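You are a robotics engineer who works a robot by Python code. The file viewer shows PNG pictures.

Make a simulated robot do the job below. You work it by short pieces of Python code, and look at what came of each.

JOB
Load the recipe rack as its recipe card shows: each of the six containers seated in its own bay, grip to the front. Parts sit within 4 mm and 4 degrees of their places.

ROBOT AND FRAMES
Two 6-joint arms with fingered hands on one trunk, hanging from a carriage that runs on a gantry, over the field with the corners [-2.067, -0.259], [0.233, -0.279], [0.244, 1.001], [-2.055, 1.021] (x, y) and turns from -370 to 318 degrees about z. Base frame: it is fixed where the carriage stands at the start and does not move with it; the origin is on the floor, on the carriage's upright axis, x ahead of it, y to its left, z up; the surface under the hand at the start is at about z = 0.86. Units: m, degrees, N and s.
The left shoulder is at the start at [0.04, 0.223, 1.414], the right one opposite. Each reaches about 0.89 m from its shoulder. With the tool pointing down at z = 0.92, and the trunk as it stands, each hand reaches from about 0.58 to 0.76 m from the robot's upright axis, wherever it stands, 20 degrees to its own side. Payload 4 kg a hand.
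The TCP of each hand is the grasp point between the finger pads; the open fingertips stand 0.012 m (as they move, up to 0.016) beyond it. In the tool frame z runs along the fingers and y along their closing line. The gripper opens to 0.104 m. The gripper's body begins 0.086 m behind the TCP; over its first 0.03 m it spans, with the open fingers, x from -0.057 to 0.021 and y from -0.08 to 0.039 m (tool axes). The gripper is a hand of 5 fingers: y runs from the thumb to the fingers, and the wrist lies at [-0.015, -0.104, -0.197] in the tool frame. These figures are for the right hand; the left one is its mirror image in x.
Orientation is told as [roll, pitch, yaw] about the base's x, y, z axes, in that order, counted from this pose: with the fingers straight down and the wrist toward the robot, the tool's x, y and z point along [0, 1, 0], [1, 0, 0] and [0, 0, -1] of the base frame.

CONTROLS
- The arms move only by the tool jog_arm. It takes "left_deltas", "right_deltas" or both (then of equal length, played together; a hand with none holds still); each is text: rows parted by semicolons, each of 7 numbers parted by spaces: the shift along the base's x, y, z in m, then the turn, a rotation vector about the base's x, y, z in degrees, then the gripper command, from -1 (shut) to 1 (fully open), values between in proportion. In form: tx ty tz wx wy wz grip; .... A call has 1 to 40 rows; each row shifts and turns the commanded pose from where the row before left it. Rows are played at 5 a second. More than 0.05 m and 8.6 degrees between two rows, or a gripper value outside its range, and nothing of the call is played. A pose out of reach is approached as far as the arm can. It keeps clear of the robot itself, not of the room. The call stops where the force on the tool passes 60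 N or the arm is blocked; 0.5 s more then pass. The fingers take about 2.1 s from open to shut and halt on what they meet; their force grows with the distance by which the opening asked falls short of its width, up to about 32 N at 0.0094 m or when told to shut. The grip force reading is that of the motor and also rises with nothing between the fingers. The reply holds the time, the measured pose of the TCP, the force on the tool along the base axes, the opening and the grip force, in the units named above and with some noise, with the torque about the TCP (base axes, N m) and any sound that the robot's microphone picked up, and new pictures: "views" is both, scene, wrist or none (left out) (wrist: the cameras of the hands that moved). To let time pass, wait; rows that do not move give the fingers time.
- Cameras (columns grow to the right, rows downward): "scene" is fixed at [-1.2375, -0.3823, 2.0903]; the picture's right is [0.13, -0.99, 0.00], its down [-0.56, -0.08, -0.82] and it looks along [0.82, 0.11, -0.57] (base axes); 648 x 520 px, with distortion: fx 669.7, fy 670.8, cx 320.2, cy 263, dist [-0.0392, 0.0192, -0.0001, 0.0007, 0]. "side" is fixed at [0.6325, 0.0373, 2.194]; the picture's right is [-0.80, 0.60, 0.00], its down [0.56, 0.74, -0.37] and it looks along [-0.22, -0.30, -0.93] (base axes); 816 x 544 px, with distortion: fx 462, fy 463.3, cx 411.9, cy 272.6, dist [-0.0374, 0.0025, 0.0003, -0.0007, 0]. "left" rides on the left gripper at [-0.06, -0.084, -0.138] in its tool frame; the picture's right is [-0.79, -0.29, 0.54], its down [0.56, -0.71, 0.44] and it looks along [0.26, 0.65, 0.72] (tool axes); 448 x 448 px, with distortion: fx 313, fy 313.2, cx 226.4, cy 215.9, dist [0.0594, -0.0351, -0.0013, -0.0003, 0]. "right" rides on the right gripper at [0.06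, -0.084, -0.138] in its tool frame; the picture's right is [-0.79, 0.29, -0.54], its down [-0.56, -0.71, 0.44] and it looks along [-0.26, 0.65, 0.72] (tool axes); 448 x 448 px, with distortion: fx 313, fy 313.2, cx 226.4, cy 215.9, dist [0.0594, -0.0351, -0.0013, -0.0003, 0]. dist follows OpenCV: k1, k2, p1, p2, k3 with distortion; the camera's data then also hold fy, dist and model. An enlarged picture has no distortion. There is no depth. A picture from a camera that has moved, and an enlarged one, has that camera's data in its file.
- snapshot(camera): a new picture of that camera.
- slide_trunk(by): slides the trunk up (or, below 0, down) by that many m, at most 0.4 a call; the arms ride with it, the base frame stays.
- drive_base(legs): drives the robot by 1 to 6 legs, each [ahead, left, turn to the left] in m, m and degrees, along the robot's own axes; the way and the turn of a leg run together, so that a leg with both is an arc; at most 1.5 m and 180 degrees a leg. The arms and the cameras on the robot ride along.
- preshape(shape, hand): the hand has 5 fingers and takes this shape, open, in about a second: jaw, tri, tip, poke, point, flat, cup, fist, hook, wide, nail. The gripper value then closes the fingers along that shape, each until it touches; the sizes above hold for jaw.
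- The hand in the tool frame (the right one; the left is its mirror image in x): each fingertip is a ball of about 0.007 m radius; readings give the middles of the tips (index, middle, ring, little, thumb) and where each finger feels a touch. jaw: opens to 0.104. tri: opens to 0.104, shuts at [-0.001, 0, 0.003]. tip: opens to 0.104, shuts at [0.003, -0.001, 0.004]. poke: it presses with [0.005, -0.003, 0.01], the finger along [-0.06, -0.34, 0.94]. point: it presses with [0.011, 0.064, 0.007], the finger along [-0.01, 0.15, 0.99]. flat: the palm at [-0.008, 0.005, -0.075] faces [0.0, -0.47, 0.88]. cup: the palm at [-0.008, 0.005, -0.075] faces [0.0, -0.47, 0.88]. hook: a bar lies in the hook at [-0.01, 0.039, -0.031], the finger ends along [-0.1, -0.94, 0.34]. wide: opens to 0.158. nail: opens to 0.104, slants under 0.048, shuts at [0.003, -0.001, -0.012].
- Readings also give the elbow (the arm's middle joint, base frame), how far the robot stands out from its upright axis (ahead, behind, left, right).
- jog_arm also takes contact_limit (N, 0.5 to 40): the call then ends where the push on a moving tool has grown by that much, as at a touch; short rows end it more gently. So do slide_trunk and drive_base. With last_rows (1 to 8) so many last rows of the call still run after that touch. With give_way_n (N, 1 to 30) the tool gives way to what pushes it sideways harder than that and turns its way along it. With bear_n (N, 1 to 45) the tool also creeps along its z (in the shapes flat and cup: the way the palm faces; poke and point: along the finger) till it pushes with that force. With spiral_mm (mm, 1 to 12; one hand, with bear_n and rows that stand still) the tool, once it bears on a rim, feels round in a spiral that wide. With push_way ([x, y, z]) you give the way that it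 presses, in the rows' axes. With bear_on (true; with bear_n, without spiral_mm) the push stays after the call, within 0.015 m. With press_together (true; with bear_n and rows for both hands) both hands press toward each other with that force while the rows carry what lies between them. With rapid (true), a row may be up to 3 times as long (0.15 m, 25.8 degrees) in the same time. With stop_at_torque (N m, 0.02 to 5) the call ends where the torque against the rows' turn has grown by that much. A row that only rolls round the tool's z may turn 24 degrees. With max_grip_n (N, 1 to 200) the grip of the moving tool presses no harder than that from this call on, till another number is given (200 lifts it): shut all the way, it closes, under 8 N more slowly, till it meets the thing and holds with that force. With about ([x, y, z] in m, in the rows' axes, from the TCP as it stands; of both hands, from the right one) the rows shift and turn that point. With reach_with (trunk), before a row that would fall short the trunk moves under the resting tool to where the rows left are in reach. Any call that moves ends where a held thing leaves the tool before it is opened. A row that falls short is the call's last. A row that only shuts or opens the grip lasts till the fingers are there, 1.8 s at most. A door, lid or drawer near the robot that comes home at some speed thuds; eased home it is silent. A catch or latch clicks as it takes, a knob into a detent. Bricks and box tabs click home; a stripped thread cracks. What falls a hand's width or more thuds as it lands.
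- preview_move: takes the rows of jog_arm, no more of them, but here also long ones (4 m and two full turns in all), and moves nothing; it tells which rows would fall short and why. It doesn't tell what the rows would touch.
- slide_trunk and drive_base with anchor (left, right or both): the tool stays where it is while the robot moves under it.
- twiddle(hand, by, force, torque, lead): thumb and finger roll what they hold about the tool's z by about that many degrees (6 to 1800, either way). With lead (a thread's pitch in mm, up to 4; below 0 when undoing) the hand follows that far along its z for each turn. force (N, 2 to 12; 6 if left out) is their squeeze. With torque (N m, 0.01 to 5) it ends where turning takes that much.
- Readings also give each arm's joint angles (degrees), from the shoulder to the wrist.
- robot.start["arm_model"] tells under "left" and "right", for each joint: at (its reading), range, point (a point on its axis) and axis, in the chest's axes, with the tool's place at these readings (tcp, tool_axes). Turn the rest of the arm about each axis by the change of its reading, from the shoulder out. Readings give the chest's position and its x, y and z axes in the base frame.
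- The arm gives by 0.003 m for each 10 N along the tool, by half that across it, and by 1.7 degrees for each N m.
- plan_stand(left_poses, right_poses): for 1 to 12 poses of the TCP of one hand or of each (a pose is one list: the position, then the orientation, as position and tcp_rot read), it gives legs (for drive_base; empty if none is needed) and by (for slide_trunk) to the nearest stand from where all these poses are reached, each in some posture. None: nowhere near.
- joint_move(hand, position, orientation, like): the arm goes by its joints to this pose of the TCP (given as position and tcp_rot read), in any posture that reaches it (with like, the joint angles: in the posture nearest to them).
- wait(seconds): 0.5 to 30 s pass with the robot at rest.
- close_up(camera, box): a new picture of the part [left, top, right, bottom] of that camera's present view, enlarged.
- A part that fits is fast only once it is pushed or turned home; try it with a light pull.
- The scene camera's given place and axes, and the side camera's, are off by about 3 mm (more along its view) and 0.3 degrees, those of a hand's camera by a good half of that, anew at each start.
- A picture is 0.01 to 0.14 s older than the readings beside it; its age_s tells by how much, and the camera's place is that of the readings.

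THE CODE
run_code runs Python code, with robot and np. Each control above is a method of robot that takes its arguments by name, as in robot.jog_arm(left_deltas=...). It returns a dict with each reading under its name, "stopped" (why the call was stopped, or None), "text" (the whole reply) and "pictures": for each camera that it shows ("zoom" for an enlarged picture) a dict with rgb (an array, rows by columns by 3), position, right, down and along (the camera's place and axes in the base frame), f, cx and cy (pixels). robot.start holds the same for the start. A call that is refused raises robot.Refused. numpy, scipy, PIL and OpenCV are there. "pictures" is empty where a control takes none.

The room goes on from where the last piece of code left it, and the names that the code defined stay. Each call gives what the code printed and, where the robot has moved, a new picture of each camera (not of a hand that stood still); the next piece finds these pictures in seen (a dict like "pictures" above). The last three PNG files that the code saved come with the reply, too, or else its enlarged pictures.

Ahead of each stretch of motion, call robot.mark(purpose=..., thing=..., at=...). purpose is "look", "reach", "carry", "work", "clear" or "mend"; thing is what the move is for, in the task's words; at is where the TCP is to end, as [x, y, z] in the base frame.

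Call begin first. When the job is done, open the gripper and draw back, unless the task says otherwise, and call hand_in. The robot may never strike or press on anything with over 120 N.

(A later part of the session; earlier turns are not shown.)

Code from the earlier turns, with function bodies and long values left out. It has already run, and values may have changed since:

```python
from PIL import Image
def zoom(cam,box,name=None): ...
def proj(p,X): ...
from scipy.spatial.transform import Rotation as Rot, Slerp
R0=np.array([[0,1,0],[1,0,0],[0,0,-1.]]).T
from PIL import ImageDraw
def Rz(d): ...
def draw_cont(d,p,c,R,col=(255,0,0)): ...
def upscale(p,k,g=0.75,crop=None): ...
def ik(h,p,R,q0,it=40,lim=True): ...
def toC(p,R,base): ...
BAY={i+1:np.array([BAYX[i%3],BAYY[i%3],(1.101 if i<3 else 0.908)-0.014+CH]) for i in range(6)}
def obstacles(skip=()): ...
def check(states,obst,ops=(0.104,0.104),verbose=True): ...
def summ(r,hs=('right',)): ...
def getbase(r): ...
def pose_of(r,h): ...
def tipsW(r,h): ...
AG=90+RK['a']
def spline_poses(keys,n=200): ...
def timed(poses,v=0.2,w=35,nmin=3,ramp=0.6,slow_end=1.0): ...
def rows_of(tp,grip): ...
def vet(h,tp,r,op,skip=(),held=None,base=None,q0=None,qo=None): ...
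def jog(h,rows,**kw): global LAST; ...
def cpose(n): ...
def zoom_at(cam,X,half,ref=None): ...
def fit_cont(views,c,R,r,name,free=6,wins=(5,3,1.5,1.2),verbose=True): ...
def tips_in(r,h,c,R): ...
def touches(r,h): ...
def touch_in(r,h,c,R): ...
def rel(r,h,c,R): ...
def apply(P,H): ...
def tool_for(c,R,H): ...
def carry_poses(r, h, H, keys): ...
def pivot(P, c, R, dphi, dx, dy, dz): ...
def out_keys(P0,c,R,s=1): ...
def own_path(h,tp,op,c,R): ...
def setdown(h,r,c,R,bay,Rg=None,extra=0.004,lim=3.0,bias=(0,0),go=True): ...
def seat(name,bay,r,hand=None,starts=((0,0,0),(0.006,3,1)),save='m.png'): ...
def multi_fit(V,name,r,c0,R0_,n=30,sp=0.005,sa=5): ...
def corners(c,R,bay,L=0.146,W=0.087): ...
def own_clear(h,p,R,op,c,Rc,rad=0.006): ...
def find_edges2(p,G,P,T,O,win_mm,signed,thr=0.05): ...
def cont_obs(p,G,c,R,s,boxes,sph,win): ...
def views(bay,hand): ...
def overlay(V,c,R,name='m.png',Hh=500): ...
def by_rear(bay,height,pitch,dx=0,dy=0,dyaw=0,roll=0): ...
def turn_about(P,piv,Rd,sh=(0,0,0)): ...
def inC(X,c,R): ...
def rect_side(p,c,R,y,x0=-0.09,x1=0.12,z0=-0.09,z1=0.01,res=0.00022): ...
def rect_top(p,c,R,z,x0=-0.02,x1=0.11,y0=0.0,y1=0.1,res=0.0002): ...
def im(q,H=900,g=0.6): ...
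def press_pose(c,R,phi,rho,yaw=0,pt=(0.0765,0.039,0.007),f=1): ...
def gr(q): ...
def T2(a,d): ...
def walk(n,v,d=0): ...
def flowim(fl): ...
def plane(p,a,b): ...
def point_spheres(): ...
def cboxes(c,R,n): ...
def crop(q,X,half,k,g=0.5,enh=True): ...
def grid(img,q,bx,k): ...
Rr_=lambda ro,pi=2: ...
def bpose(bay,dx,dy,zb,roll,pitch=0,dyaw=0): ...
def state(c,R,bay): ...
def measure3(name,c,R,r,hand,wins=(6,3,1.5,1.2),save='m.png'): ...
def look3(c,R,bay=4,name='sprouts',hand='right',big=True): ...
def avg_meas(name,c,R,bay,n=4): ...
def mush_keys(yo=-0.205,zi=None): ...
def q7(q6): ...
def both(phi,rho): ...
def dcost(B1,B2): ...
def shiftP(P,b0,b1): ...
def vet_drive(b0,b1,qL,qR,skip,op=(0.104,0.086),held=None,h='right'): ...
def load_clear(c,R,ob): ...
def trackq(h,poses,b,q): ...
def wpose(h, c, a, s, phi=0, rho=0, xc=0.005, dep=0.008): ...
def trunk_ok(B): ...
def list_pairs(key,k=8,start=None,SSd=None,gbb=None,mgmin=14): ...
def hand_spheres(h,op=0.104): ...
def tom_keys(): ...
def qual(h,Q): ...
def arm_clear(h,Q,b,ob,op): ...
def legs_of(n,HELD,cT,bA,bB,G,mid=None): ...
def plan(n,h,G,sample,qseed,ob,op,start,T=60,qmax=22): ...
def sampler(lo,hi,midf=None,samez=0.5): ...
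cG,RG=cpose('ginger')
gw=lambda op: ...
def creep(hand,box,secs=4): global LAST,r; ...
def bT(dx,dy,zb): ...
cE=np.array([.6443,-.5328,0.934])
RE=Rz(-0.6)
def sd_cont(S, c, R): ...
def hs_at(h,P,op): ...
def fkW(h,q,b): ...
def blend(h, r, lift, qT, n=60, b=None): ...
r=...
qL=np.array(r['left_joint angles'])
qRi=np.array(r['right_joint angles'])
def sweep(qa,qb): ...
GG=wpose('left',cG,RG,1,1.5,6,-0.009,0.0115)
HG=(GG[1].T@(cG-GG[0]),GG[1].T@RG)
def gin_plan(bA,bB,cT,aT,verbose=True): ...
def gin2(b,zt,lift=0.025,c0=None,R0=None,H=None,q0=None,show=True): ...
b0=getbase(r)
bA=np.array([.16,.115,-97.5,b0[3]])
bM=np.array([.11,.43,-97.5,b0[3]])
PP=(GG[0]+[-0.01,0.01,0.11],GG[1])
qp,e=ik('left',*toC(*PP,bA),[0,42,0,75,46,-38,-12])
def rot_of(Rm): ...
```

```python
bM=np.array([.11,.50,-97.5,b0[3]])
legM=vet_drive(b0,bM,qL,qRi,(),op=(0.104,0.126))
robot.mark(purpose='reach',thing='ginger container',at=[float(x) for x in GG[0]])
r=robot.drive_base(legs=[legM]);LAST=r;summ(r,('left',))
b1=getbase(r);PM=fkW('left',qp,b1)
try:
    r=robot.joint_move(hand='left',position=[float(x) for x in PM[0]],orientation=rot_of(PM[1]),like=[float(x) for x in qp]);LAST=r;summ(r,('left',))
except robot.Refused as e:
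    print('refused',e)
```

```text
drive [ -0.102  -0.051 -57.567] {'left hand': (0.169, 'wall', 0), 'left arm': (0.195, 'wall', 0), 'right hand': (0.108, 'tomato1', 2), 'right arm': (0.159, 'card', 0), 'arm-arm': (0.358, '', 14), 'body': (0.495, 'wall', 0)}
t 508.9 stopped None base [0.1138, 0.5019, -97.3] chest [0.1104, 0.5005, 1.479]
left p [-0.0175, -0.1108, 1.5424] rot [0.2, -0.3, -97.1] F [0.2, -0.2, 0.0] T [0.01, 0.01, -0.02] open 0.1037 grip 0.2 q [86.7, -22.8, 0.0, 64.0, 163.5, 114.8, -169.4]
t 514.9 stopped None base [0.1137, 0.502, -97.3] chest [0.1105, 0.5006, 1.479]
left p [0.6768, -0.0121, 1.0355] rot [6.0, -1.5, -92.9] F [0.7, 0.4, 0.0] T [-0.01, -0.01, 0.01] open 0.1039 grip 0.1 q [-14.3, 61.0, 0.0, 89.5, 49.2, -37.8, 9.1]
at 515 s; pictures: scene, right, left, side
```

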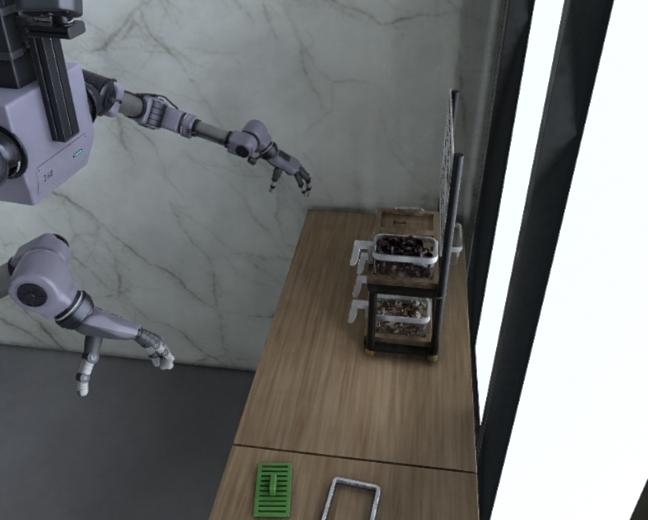

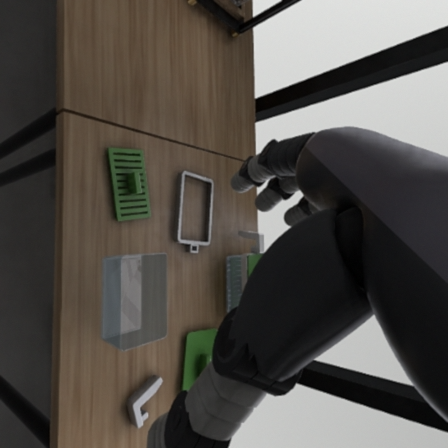

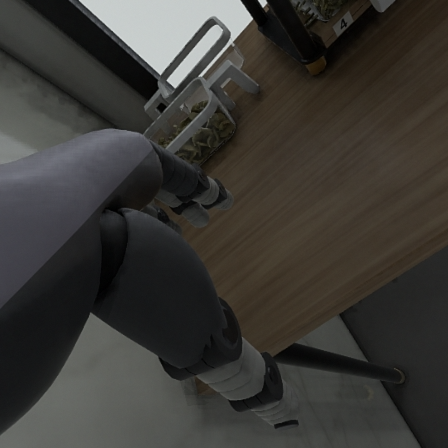

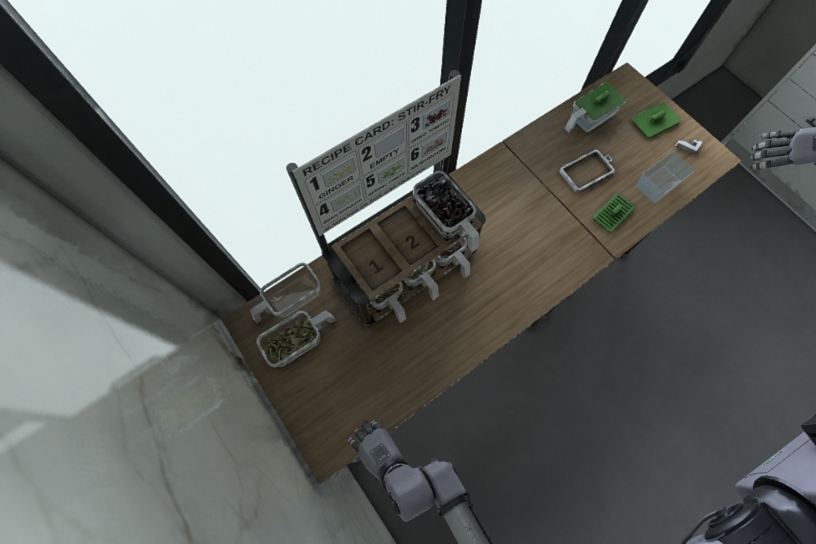

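```python
r=robot.preshape(shape='wide',hand='left');LAST=r
qLn=np.array(r['left_joint angles'])
leg=vet_drive(getbase(r),bA,qLn,qRi,(),op=(0.158,0.126))
r=robot.drive_base(legs=[leg]);LAST=r;summ(r,('left',))
BY=-0.003
GO=(GG[0]+RG@[0,BY,0],GG[1])
P0=pose_of(r,'left');tp=timed(spline_poses([P0,(GO[0]+[0,0,0.05],GO[1]),(GO[0]+[0,0,0.024],GO[1])]),v=0.08,w=20)
Q=vet('left',tp,r,0.124,('ginger',))
n=len(tp)-1;gs=np.linspace(1,gw(0.124),n+1)[1:];gs=np.maximum(np.linspace(1,1-2*(1-gw(0.124)),n+1)[1:],gw(0.124))
if r['stopped'] is None:
    r=jog('left',rows_of(tp,gs));print(r['left_fingertips'])
    print(np.round(tips_in(r,'left',cG,RG),4))
```

```text
drive [ 0.376  0.099 -0.106] {'left hand': (0.089, 'wall', 14), 'left arm': (0.077, 'wall', 14), 'right hand': (0.25, 'window', 14), 'right arm': (0.351, 'parts', 14), 'arm-arm': (0.511, '', 14), 'body': (0.29, 'tomato1', 14)}
t 522.4 stopped None base [0.1584, 0.1137, -97.7] chest [0.1586, 0.1134, 1.4782]
left p [0.7229, -0.4015, 1.0364] rot [5.9, -1.4, -93.1] F [0.0, -0.7, 0.4] T [0.03, 0.0, 0.0] open 0.1575 grip 0.0 q [-14.1, 60.9, 0.0, 89.5, 49.1, -37.9, 9.0]
rows 9 ikerr 0.0000 maxstep 4 qend [ -1.  46.  71.  50. -37. -12.] {'left hand': (0.013, 'empty0', 9), 'left arm': (0.067, 'wall', 7), 'left trunk': (0.247, '', 9), 'left jm': (51.971, '', 0), 'arm-arm': (0.496, '', 9)}
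t 525.1 stopped None base [0.1585, 0.1132, -97.7] chest [0.1586, 0.1129, 1.4782]
left p [0.7356, -0.4078, 0.9485] rot [5.8, -1.4, -93.1] F [1.0, -1.1, -0.1] T [0.02, -0.01, 0.02] open 0.1227 grip 0.1 q [-0.8, 46.3, 0.0, 70.6, 50.5, -37.1, -13.2]
[[-0.0118, 0.0674, -0.0028], [0.0103, 0.0697, -0.0018], [0.0316, 0.0688, -0.005], [0.0566, 0.0643, -0.0251], [-0.0002, -0.0689, -0.0037]]
[[ 0.0027  0.0648  0.0177]
 [-0.0194  0.0671  0.019 ]
 [-0.0403  0.0661  0.0243]
 [-0.0631  0.061   0.0467]
 [-0.0089 -0.0715  0.0164]]
at 526 s; pictures: scene, right, left, side
```

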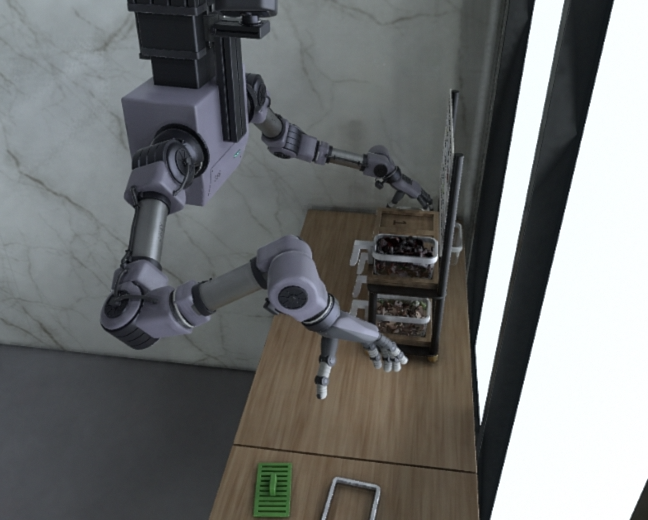

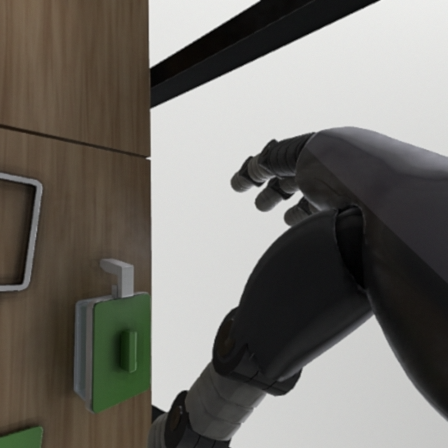

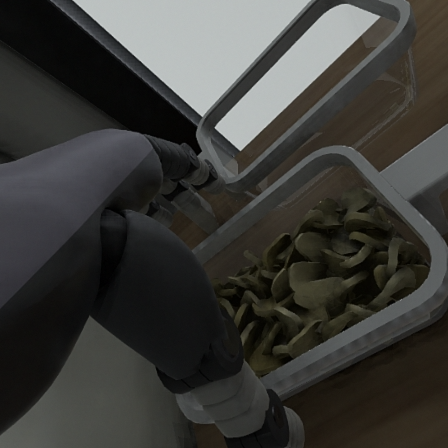

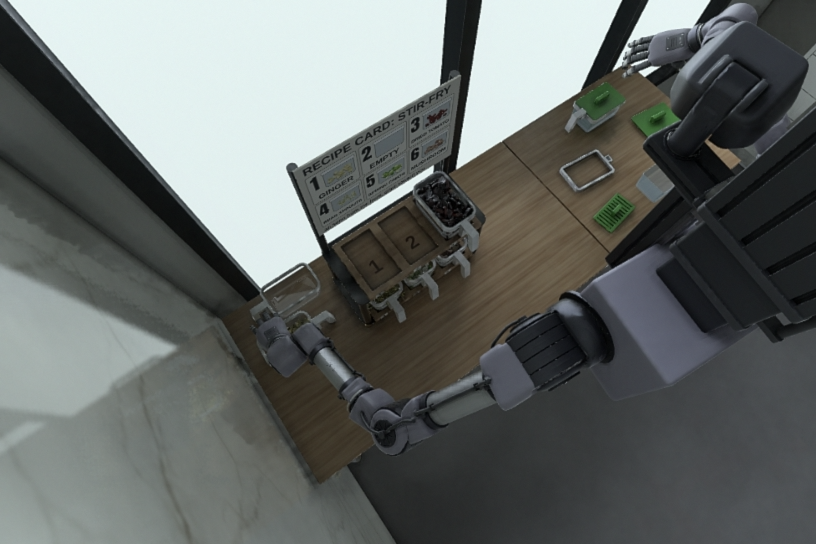

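```python
q=zoom('left',[0,0,448,448]);qs=zoom_at('side',np.array([0.73,-0.44,0.94]),50)
ims=[]
for v in(q,qs):
    qq,I=upscale(v,850/v['rgb'].shape[0],g=0.5);d=ImageDraw.Draw(I);draw_cont(d,qq,cG,RG);draw_cont(d,qq,cE,RE)
    for t in tipsW(r,'left'):
        u=proj(qq,t);u=np.ravel(u);d.ellipse([u[0]-4,u[1]-4,u[0]+4,u[1]+4],outline=(0,255,255))
    ims.append(np.array(I.resize((I.size[0],850)))[:,:1100])
Image.fromarray(np.hstack(ims)).save('m.png')
```

```text
at 529 s; pictures: m.png
```

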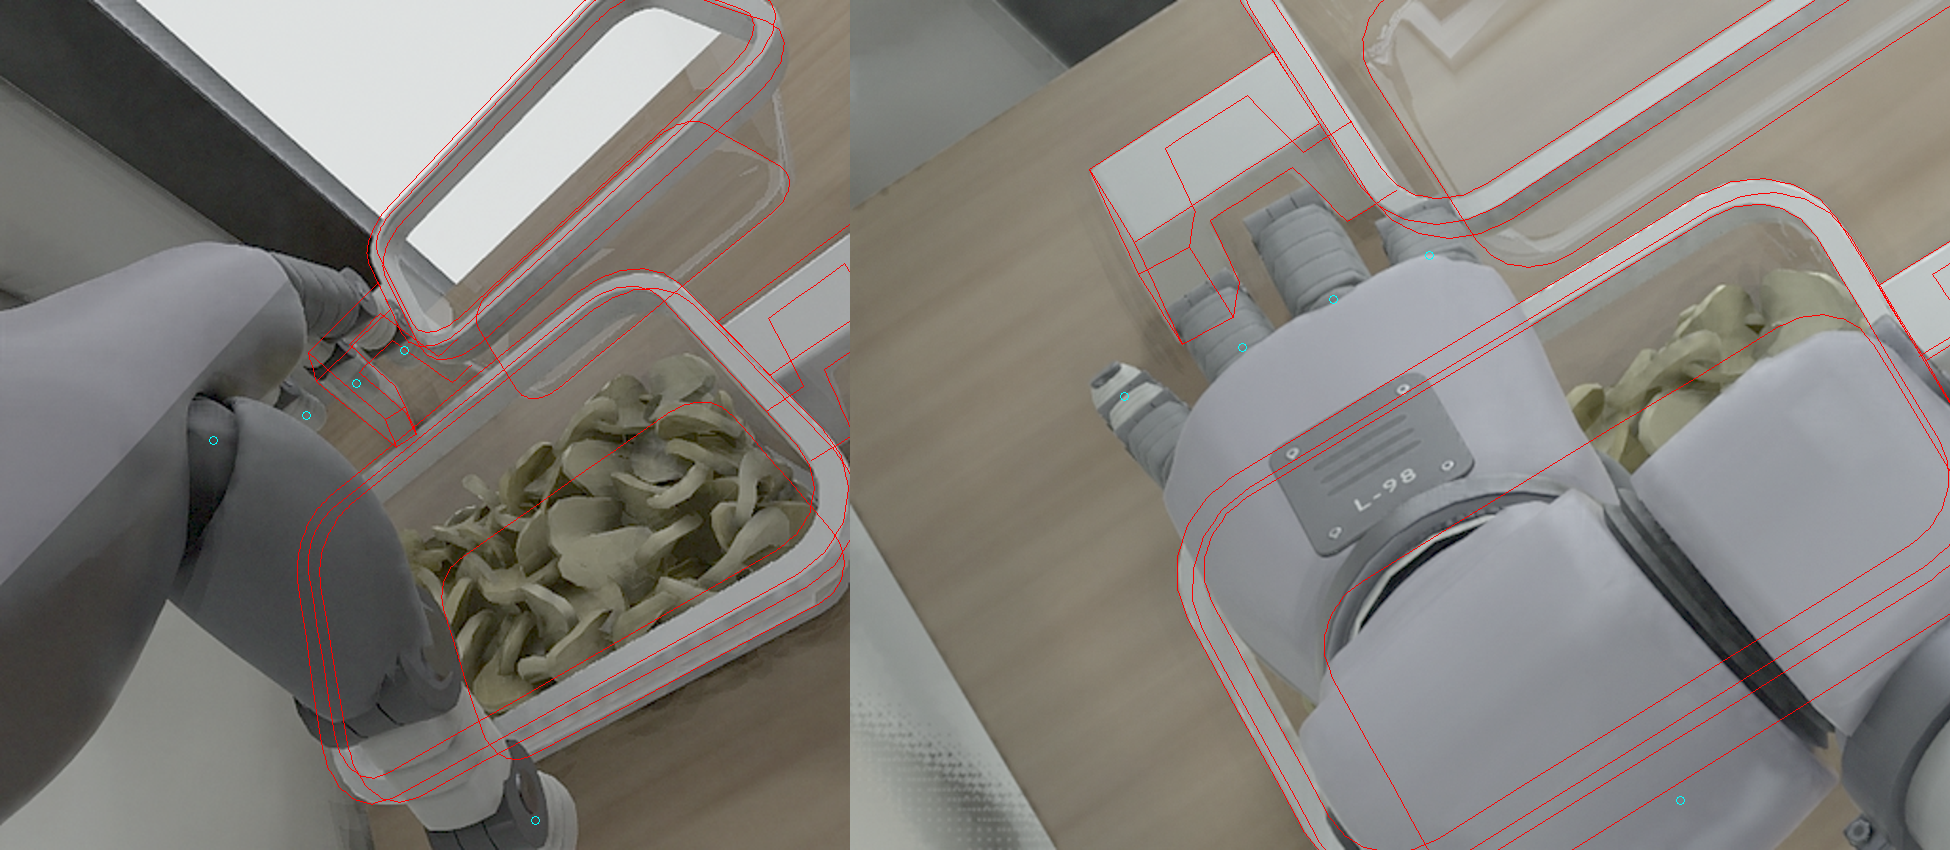

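```python
P0=pose_of(r,'left');tp=timed(spline_poses([P0,GO]),v=0.025,w=10,ramp=0.2)
r=jog('left',rows_of(tp,gw(0.124)),contact_limit=3);print(touches(r,'left'));print(np.round(tips_in(r,'left',cG,RG),4))
if r['stopped'] is None and all(t is None for t in touches(r,'left')):
    d=RG@[0,-BY,0]/2
    rows=['%.5f %.5f 0 0 0 0 %.3f'%(d[0],d[1],gw(0.113)),'%.5f %.5f 0 0 0 0 %.3f'%(d[0],d[1],gw(0.104)),'0 0 0 0 0 0 -1','0 0 0 0 0 0 -1']
    r=jog('left',rows,max_grip_n=200);print(touches(r,'left'),r['left_fingertips']);print(np.round(tips_in(r,'left',cG,RG),4));print(touch_in(r,'left',cG,RG))
```

```text
t 533.2 stopped None base [0.1585, 0.1132, -97.7] chest [0.1586, 0.1129, 1.4782]
left p [0.7367, -0.4077, 0.9274] rot [5.8, -1.4, -93.1] F [-0.2, 0.0, 0.7] T [-0.02, 0.0, 0.03] open 0.1227 grip 0.0 q [1.7, 43.7, 0.0, 65.8, 51.2, -35.7, -17.8]
[None, None, None, None, None]
[[ 0.0016  0.0646 -0.0034]
 [-0.0205  0.0669 -0.0021]
 [-0.0414  0.0659  0.0032]
 [-0.0642  0.0609  0.0256]
 [-0.01   -0.0717 -0.0047]]
t 535.3 stopped None base [0.1585, 0.1132, -97.7] chest [0.1587, 0.113, 1.4783]
left p [0.7351, -0.4087, 0.9277] rot [6.3, -1.1, -93.1] F [-0.5, 1.2, 2.7] T [0.33, 0.05, -0.02] open 0.0933 grip 31.5 q [2.3, 43.3, 0.0, 65.5, 50.1, -36.2, -17.6]
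[[-0.011, 0.0518, -0.0069], [0.0096, 0.0507, 0.0038], [0.031, 0.0525, 0.0003], None, [0.0003, -0.0509, -0.0082]] [[-0.0108, 0.0557, 0.0028], [0.0104, 0.0557, 0.0043], [0.0302, 0.0558, 0.001], [0.0528, 0.0444, -0.013], [0.0002, -0.0577, 0.0024]]
[[ 0.0015  0.0541 -0.0092]
 [-0.0197  0.0541 -0.0084]
 [-0.039   0.0542 -0.0029]
 [-0.06    0.0425  0.0132]
 [-0.0095 -0.0593 -0.0098]]
[array([0.0028, 0.0501, 0.0003]), array([-0.0189,  0.0491, -0.0081]), array([-0.0397,  0.0508, -0.0022]), None, array([-0.0084, -0.0527,  0.0009])]
at 536 s; pictures: scene, left, side
```

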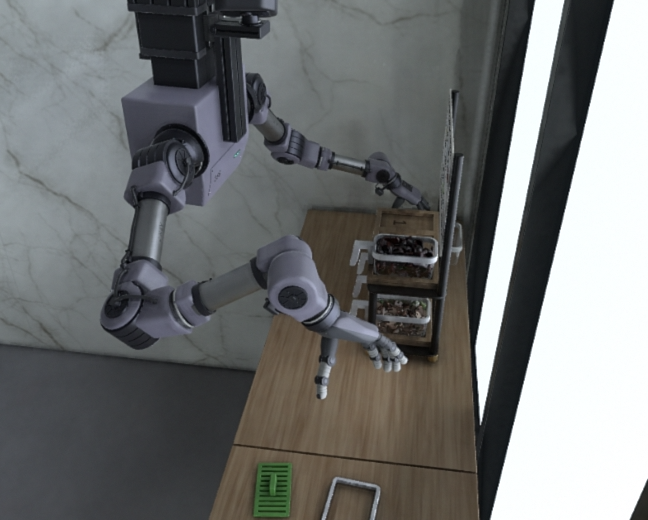

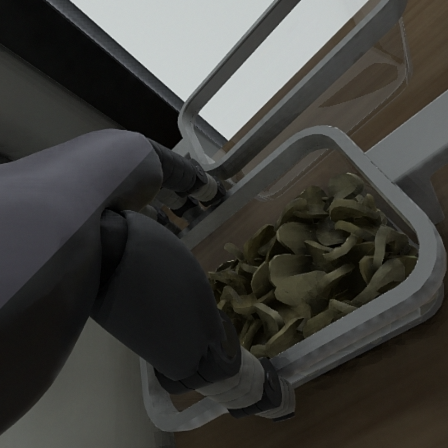

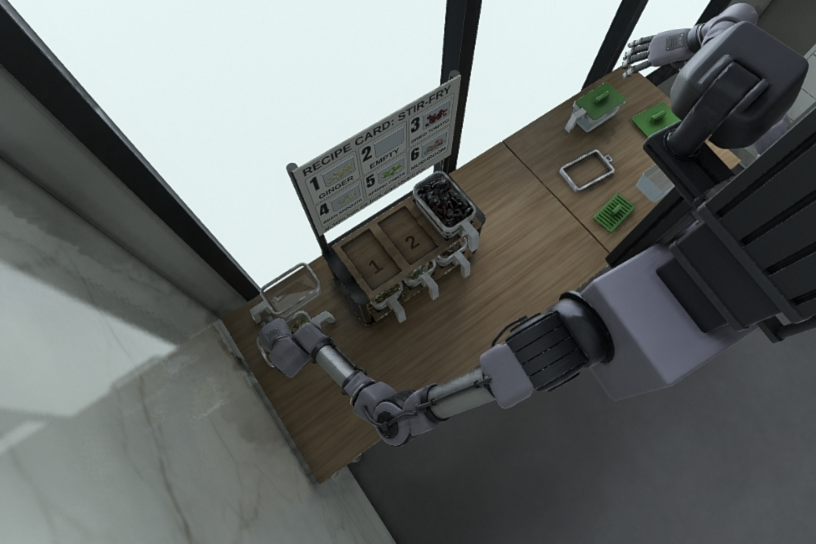

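```python
robot.mark(purpose='carry',thing='ginger container',at=[float(x) for x in tool_for(BAY[1],Rz(AG),HG)[0]])
HELD=rel(r,'left',cG,RG)
P0=pose_of(r,'left');tp=timed(spline_poses([P0,(P0[0]+[0,0.002,0.025],P0[1])]),v=0.04,w=10,ramp=0.3)
r=jog('left',rows_of(tp,-1));print(touches(r,'left'),r['left_fingertips'])
c,R=apply(pose_of(r,'left'),HELD);print(c)
V=[zoom_at('side',c+R@[0.02,0,-0.02],60),zoom('left',[0,0,448,448])]
c,R=fit_cont(V,c,R,r,'ginger',6,(10,6,3,1.5));overlay(V,c,R,'m.png',700);print(np.round(tips_in(r,'left',c,R),4))
```

```text
t 538.1 stopped None base [0.1585, 0.1132, -97.7] chest [0.1584, 0.1131, 1.4782]
left p [0.7339, -0.4076, 0.9508] rot [6.1, -1.6, -93.1] F [0.1, -0.1, -3.0] T [0.0, -0.07, 0.0] open 0.0936 grip 32.0 q [-1.4, 46.4, 0.0, 71.5, 49.7, -37.0, -12.0]
[[-0.0116, 0.0528, -0.0069], [0.0099, 0.0518, 0.0033], [0.0313, 0.0513, -0.0002], None, [-0.0017, -0.051, -0.0068]] [[-0.0108, 0.0557, 0.0028], [0.0104, 0.0557, 0.0043], [0.0303, 0.0564, 0.0004], [0.0531, 0.0451, -0.0134], [-0.0001, -0.0574, 0.0019]]
[ 0.7249 -0.4087  0.9572]
ginger c [ 0.7261 -0.4082  0.9557] roll,pitch(+=nose up),heading [  1.73  -0.04 176.95] n [29, 52] med [0.13, 0.14]
[[ 0.0028  0.0546 -0.0089]
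 [-0.0185  0.0546 -0.0081]
 [-0.0378  0.0553 -0.0021]
 [-0.059   0.0441  0.014 ]
 [-0.0079 -0.0585 -0.0066]]
at 539 s; pictures: scene, left, side, m.png
```

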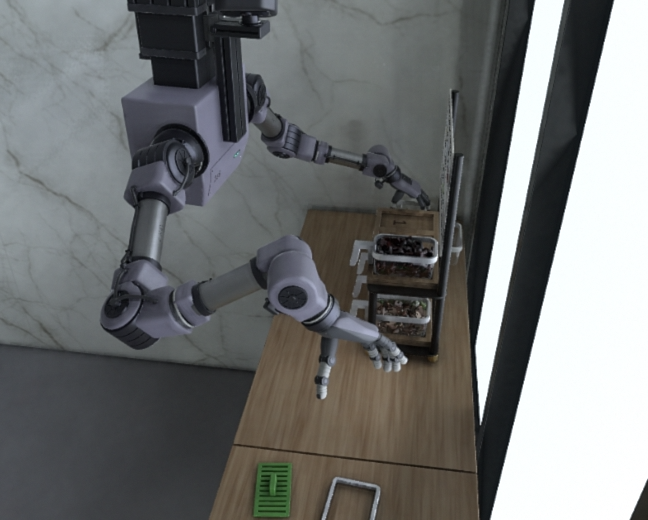

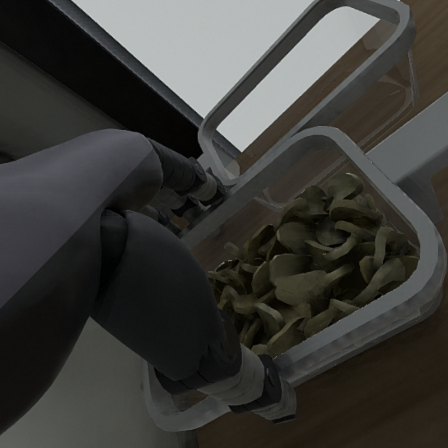

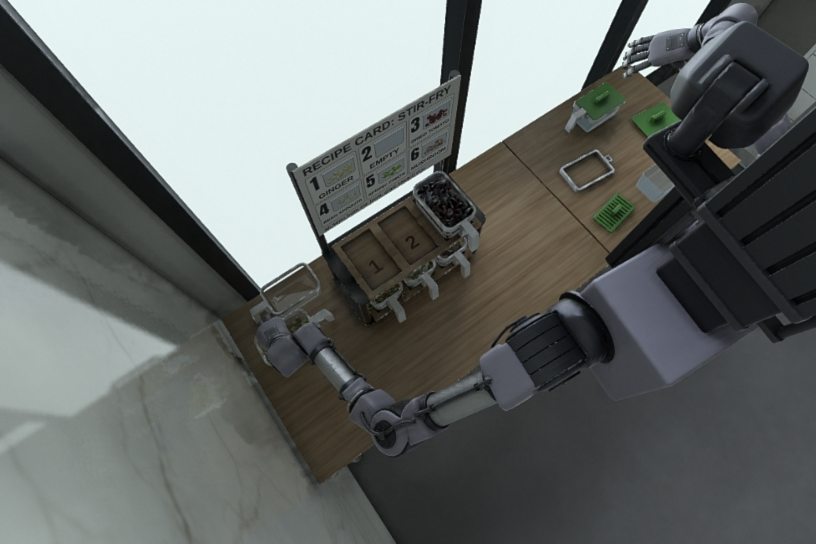

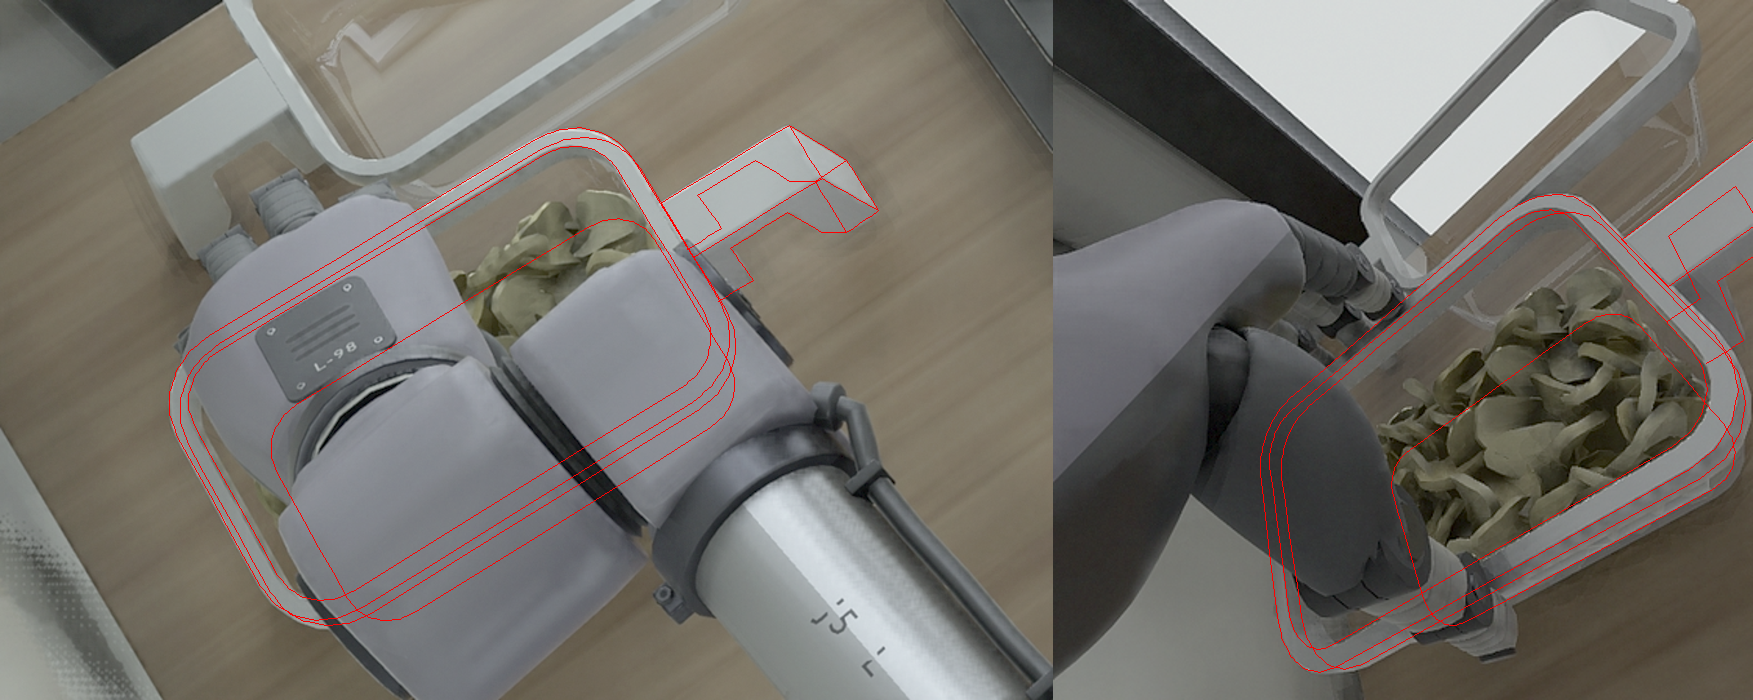

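```python
HELD=rel(r,'left',c,R)
r=robot.slide_trunk(by=0.122);LAST=r;summ(r,('left',));print(touches(r,'left'))
P0=pose_of(r,'left');c,R=apply(P0,HELD);H=HELD
k2=[P0,tool_for([0.70,-0.378,c[2]+0.04],Rz(152),H),tool_for([0.625,-0.35,1.195],Rz(115),H),tool_for([0.52,-0.355,1.218],Rz(AG+6),H),tool_for(BAY[1]+[0.012,0.02,0.048],Rz(AG+1),H),tool_for(BAY[1]+[0,0.01,0.027],Rz(AG),H)]
tp=timed(spline_poses(k2),v=0.14,w=25);Q=vet('left',tp,r,0.11,('ginger',),H)
t=touches(r,'left')
if r['stopped'] is None and t[4] is not None and t[4][2]<0:
    r=jog('left',rows_of(tp,-1));print(touches(r,'left'))
    c,R=apply(pose_of(r,'left'),HELD);state(c,R,1)
    V=[zoom_at('side',c+R@[0.02,0,-0.02],60),zoom_at('scene',c+R@[0.02,0,-0.02],50)]
    c,R=fit_cont(V,c,R,r,'ginger',6,(8,5,3,1.5));state(c,R,1);overlay(V+[zoom('left',[0,0,448,448])],c,R)
```

```text
t 544.5 stopped None base [0.1585, 0.1132, -97.7] chest [0.1595, 0.1117, 1.5983]
left p [0.7357, -0.4084, 1.0724] rot [6.1, -1.6, -93.1] F [0.8, -0.3, -2.7] T [0.02, -0.09, 0.01] open 0.0937 grip 32.2 q [-1.6, 46.7, 0.0, 71.9, 49.8, -37.1, -11.7]
[[-0.0108, 0.0511, -0.0069], [0.0109, 0.0503, 0.0033], [0.0308, 0.0509, -0.0002], None, [-0.0003, -0.0519, -0.0066]]
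rows 24 ikerr 0.0000 maxstep 7 qend [ 13.  32. 100.  69. -96. -71.] {'left hand': (0.024, 'card', 24), 'left arm': (0.034, 'card', 24), 'left trunk': (0.197, '', 24), 'left jm': (19.479, '', 24), 'arm-arm': (0.477, '', 24)}
  load {'card': (0.012, 24), 'upp': (0.014, 24)}
t 550.5 stopped None base [0.1585, 0.1132, -97.7] chest [0.1595, 0.1117, 1.5984]
left p [0.4343, -0.3978, 1.185] rot [6.3, -0.2, 179.4] F [-0.1, 0.3, -3.0] T [-0.08, -0.01, 0.0] open 0.0933 grip 32.1 q [13.2, 32.8, 0.0, 100.6, 69.5, -95.1, -70.5]
[[-0.0118, 0.0515, -0.0059], [0.0102, 0.0508, 0.0042], [0.0306, 0.0508, -0.0002], None, [-0.0013, -0.0517, -0.0061]]
  bottom dx,dy,zb [-1.4 10.6 27.8] roll 0.3 pitch 0.2 dyaw 0.0
ginger c [ 0.4351 -0.3896  1.191 ] roll,pitch(+=nose up),heading [-0.17  0.31 89.49] n [40, 78] med [0.07, 0.24]
  bottom dx,dy,zb [ 1.1 10.8 29. ] roll -0.2 pitch 0.3 dyaw 0.1
at 551 s; pictures: scene, right, left, side, m.png
```

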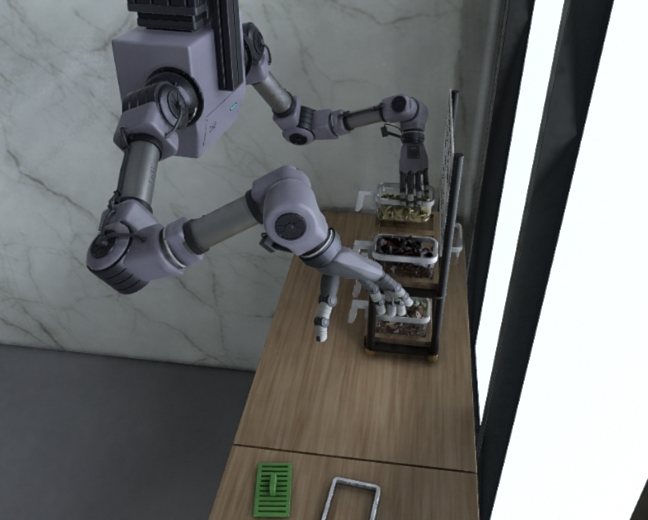

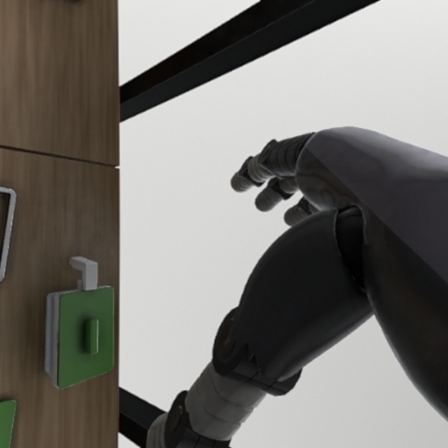

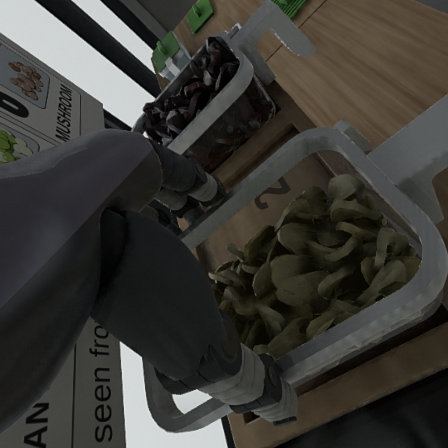

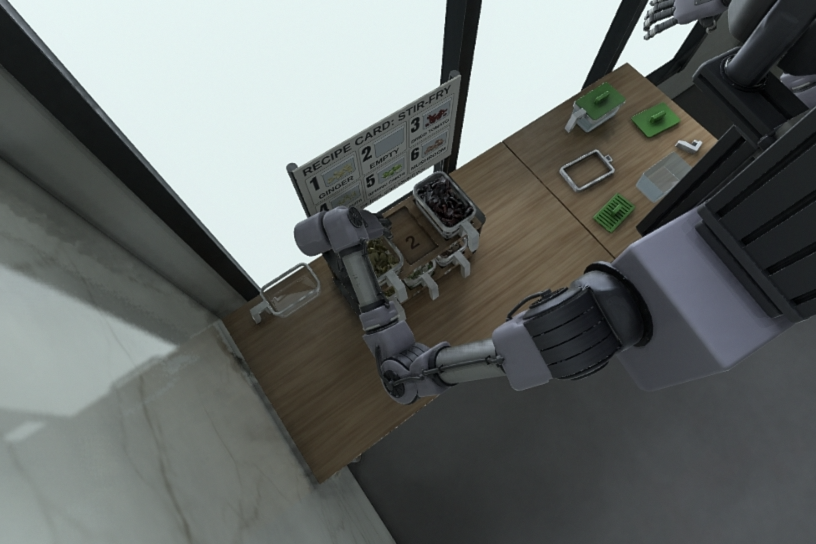

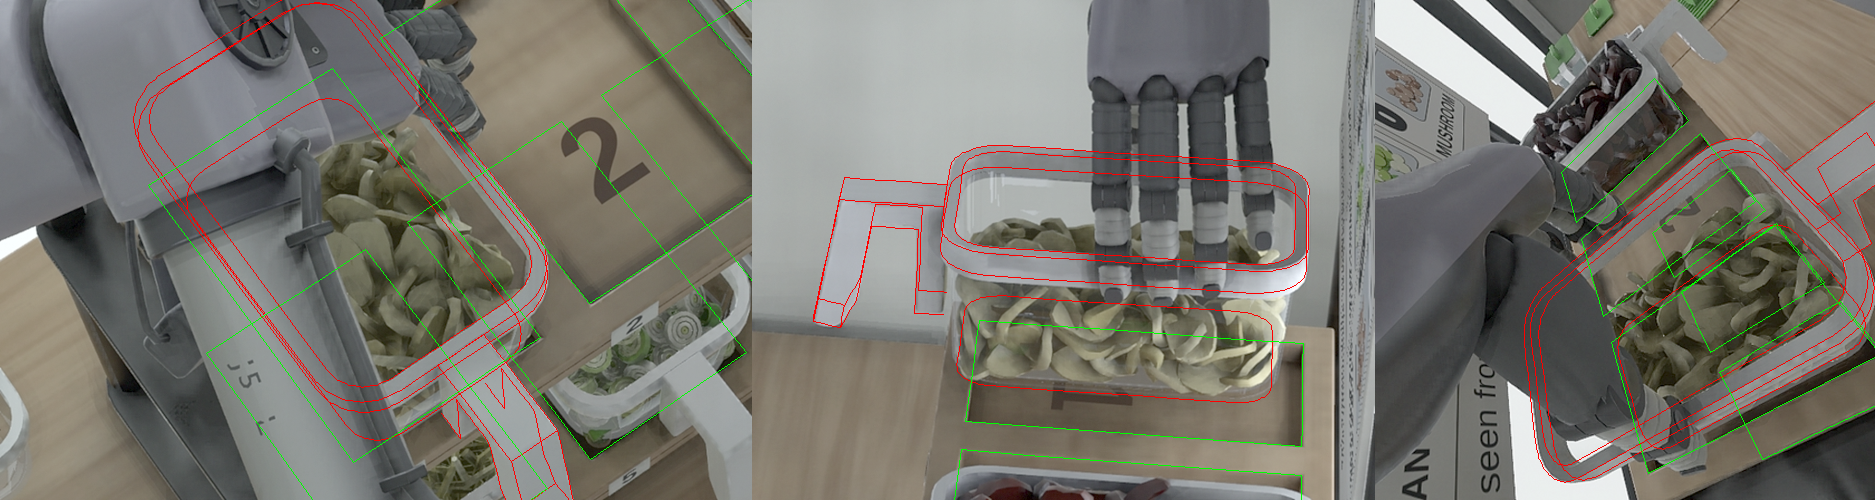

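```python
out=[]
for i in range(3):
    V=[zoom_at('side',c+R@[0.065,0.01,-0.02],42),zoom_at('scene',c+R@[0.025,0,-0.025],46)]
    c_,R_=fit_cont(V,c,R,r,'ginger',6,(8,5,3,2));B,e=state(c_,R_,1);out.append((c_,R_))
overlay(V,c_,R_,'m.png',700)
Image.fromarray(V[1]['rgb']).save('s.png')
```

```text
ginger c [ 0.4352 -0.3898  1.191 ] roll,pitch(+=nose up),heading [-0.2   0.28 89.51] n [38, 81] med [0.06, 0.23]
  bottom dx,dy,zb [ 1.1 10.7 29. ] roll -0.2 pitch 0.3 dyaw 0.1
ginger c [ 0.4352 -0.3898  1.191 ] roll,pitch(+=nose up),heading [-0.21  0.29 89.51] n [38, 81] med [0.06, 0.21]
  bottom dx,dy,zb [ 1.1 10.7 29. ] roll -0.2 pitch 0.3 dyaw 0.1
ginger c [ 0.4352 -0.3898  1.191 ] roll,pitch(+=nose up),heading [-0.19  0.28 89.51] n [38, 81] med [0.06, 0.23]
  bottom dx,dy,zb [ 1.1 10.7 29. ] roll -0.2 pitch 0.3 dyaw 0.1
at 551 s; pictures: m.png, s.png
```

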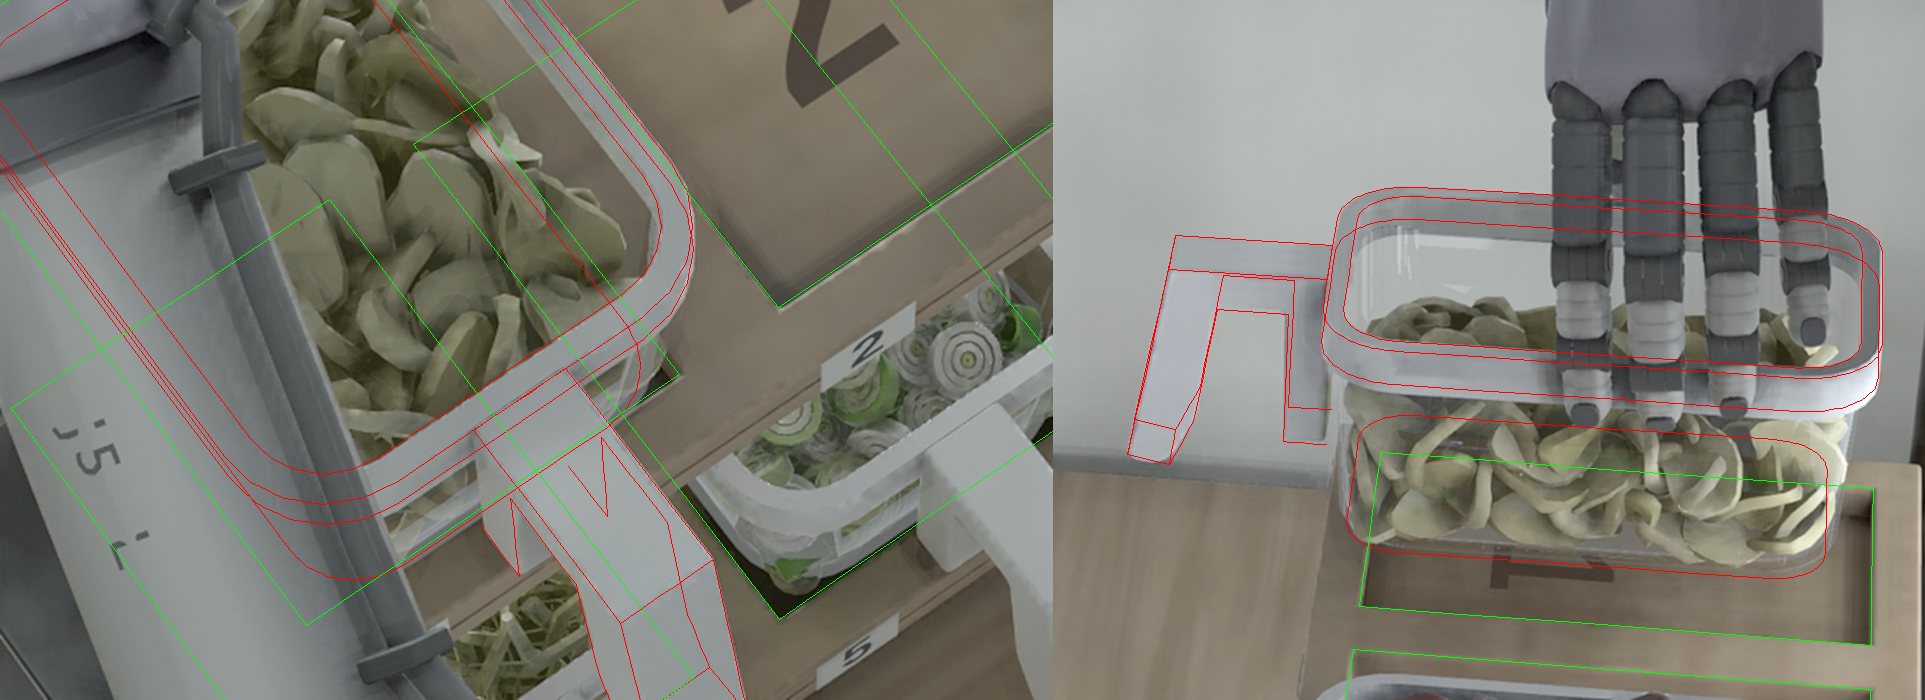

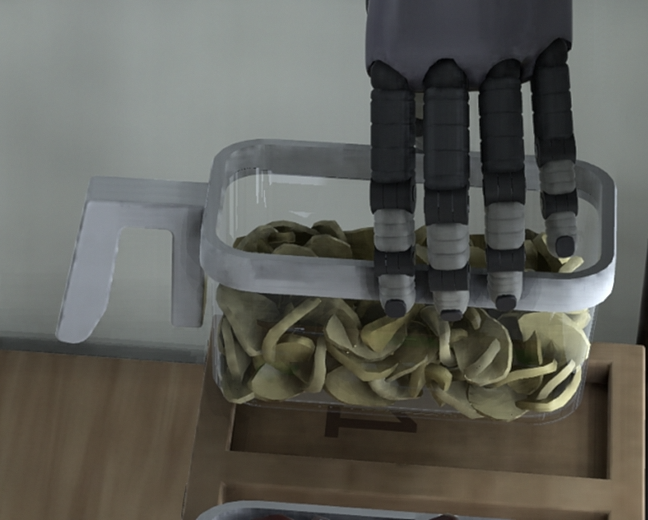

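```python
c,R=c_,R_
HELD=rel(r,'left',c,R);P0=pose_of(r,'left')
def bT(bay,dx,dy,zb): 
    cc,RR=bpose(bay,dx,dy,zb,0);return tool_for(cc,RR,HELD)
tp=timed(spline_poses([P0,bT(1,0,0.002,0.021),bT(1,0,0,0.016),bT(1,0,0,-0.002)]),v=0.022,w=8,ramp=0.2)
r=jog('left',rows_of(tp,-1),contact_limit=3.5);print(touches(r,'left'))
c,R=apply(pose_of(r,'left'),HELD);state(c,R,1)
V=[zoom_at('side',c+R@[0.065,0.01,-0.02],42),zoom_at('scene',c+R@[0.025,0,-0.025],46)]
c,R=fit_cont(V,c,R,r,'ginger',6,(8,5,3,2));state(c,R,1);overlay(V,c,R,'m.png',700)
```

```text
t 553.5 stopped stopped in row 10 (left hand): the force on the tool changed by as much as was asked; the commanded pose now lies on the row's line, as far along as the tool got base [0.1585, 0.1132, -97.7] chest [0.1595, 0.1117, 1.5983]
left p [0.4331, -0.4098, 1.1577] rot [6.3, -0.2, 179.4] F [0.1, 0.6, -2.6] T [0.0, -0.05, -0.01] open 0.0934 grip 32.3 q [14.8, 29.4, 0.0, 94.5, 65.8, -94.5, -75.3]
[[-0.0114, 0.0511, -0.0061], [0.0098, 0.0508, 0.0039], [0.031, 0.0506, 0.0014], None, [-0.0013, -0.0523, -0.0061]]
  bottom dx,dy,zb [-0.1 -1.3  1.7] roll -0.2 pitch 0.3 dyaw 0.1
ginger c [ 0.4346 -0.4004  1.1637] roll,pitch(+=nose up),heading [-0.12 -0.03 89.55] n [34, 81] med [0.1, 0.26]
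  bottom dx,dy,zb [0.5 0.6 1.7] roll -0.1 pitch -0.0 dyaw 0.1
at 553 s; pictures: scene, left, side, m.png
```

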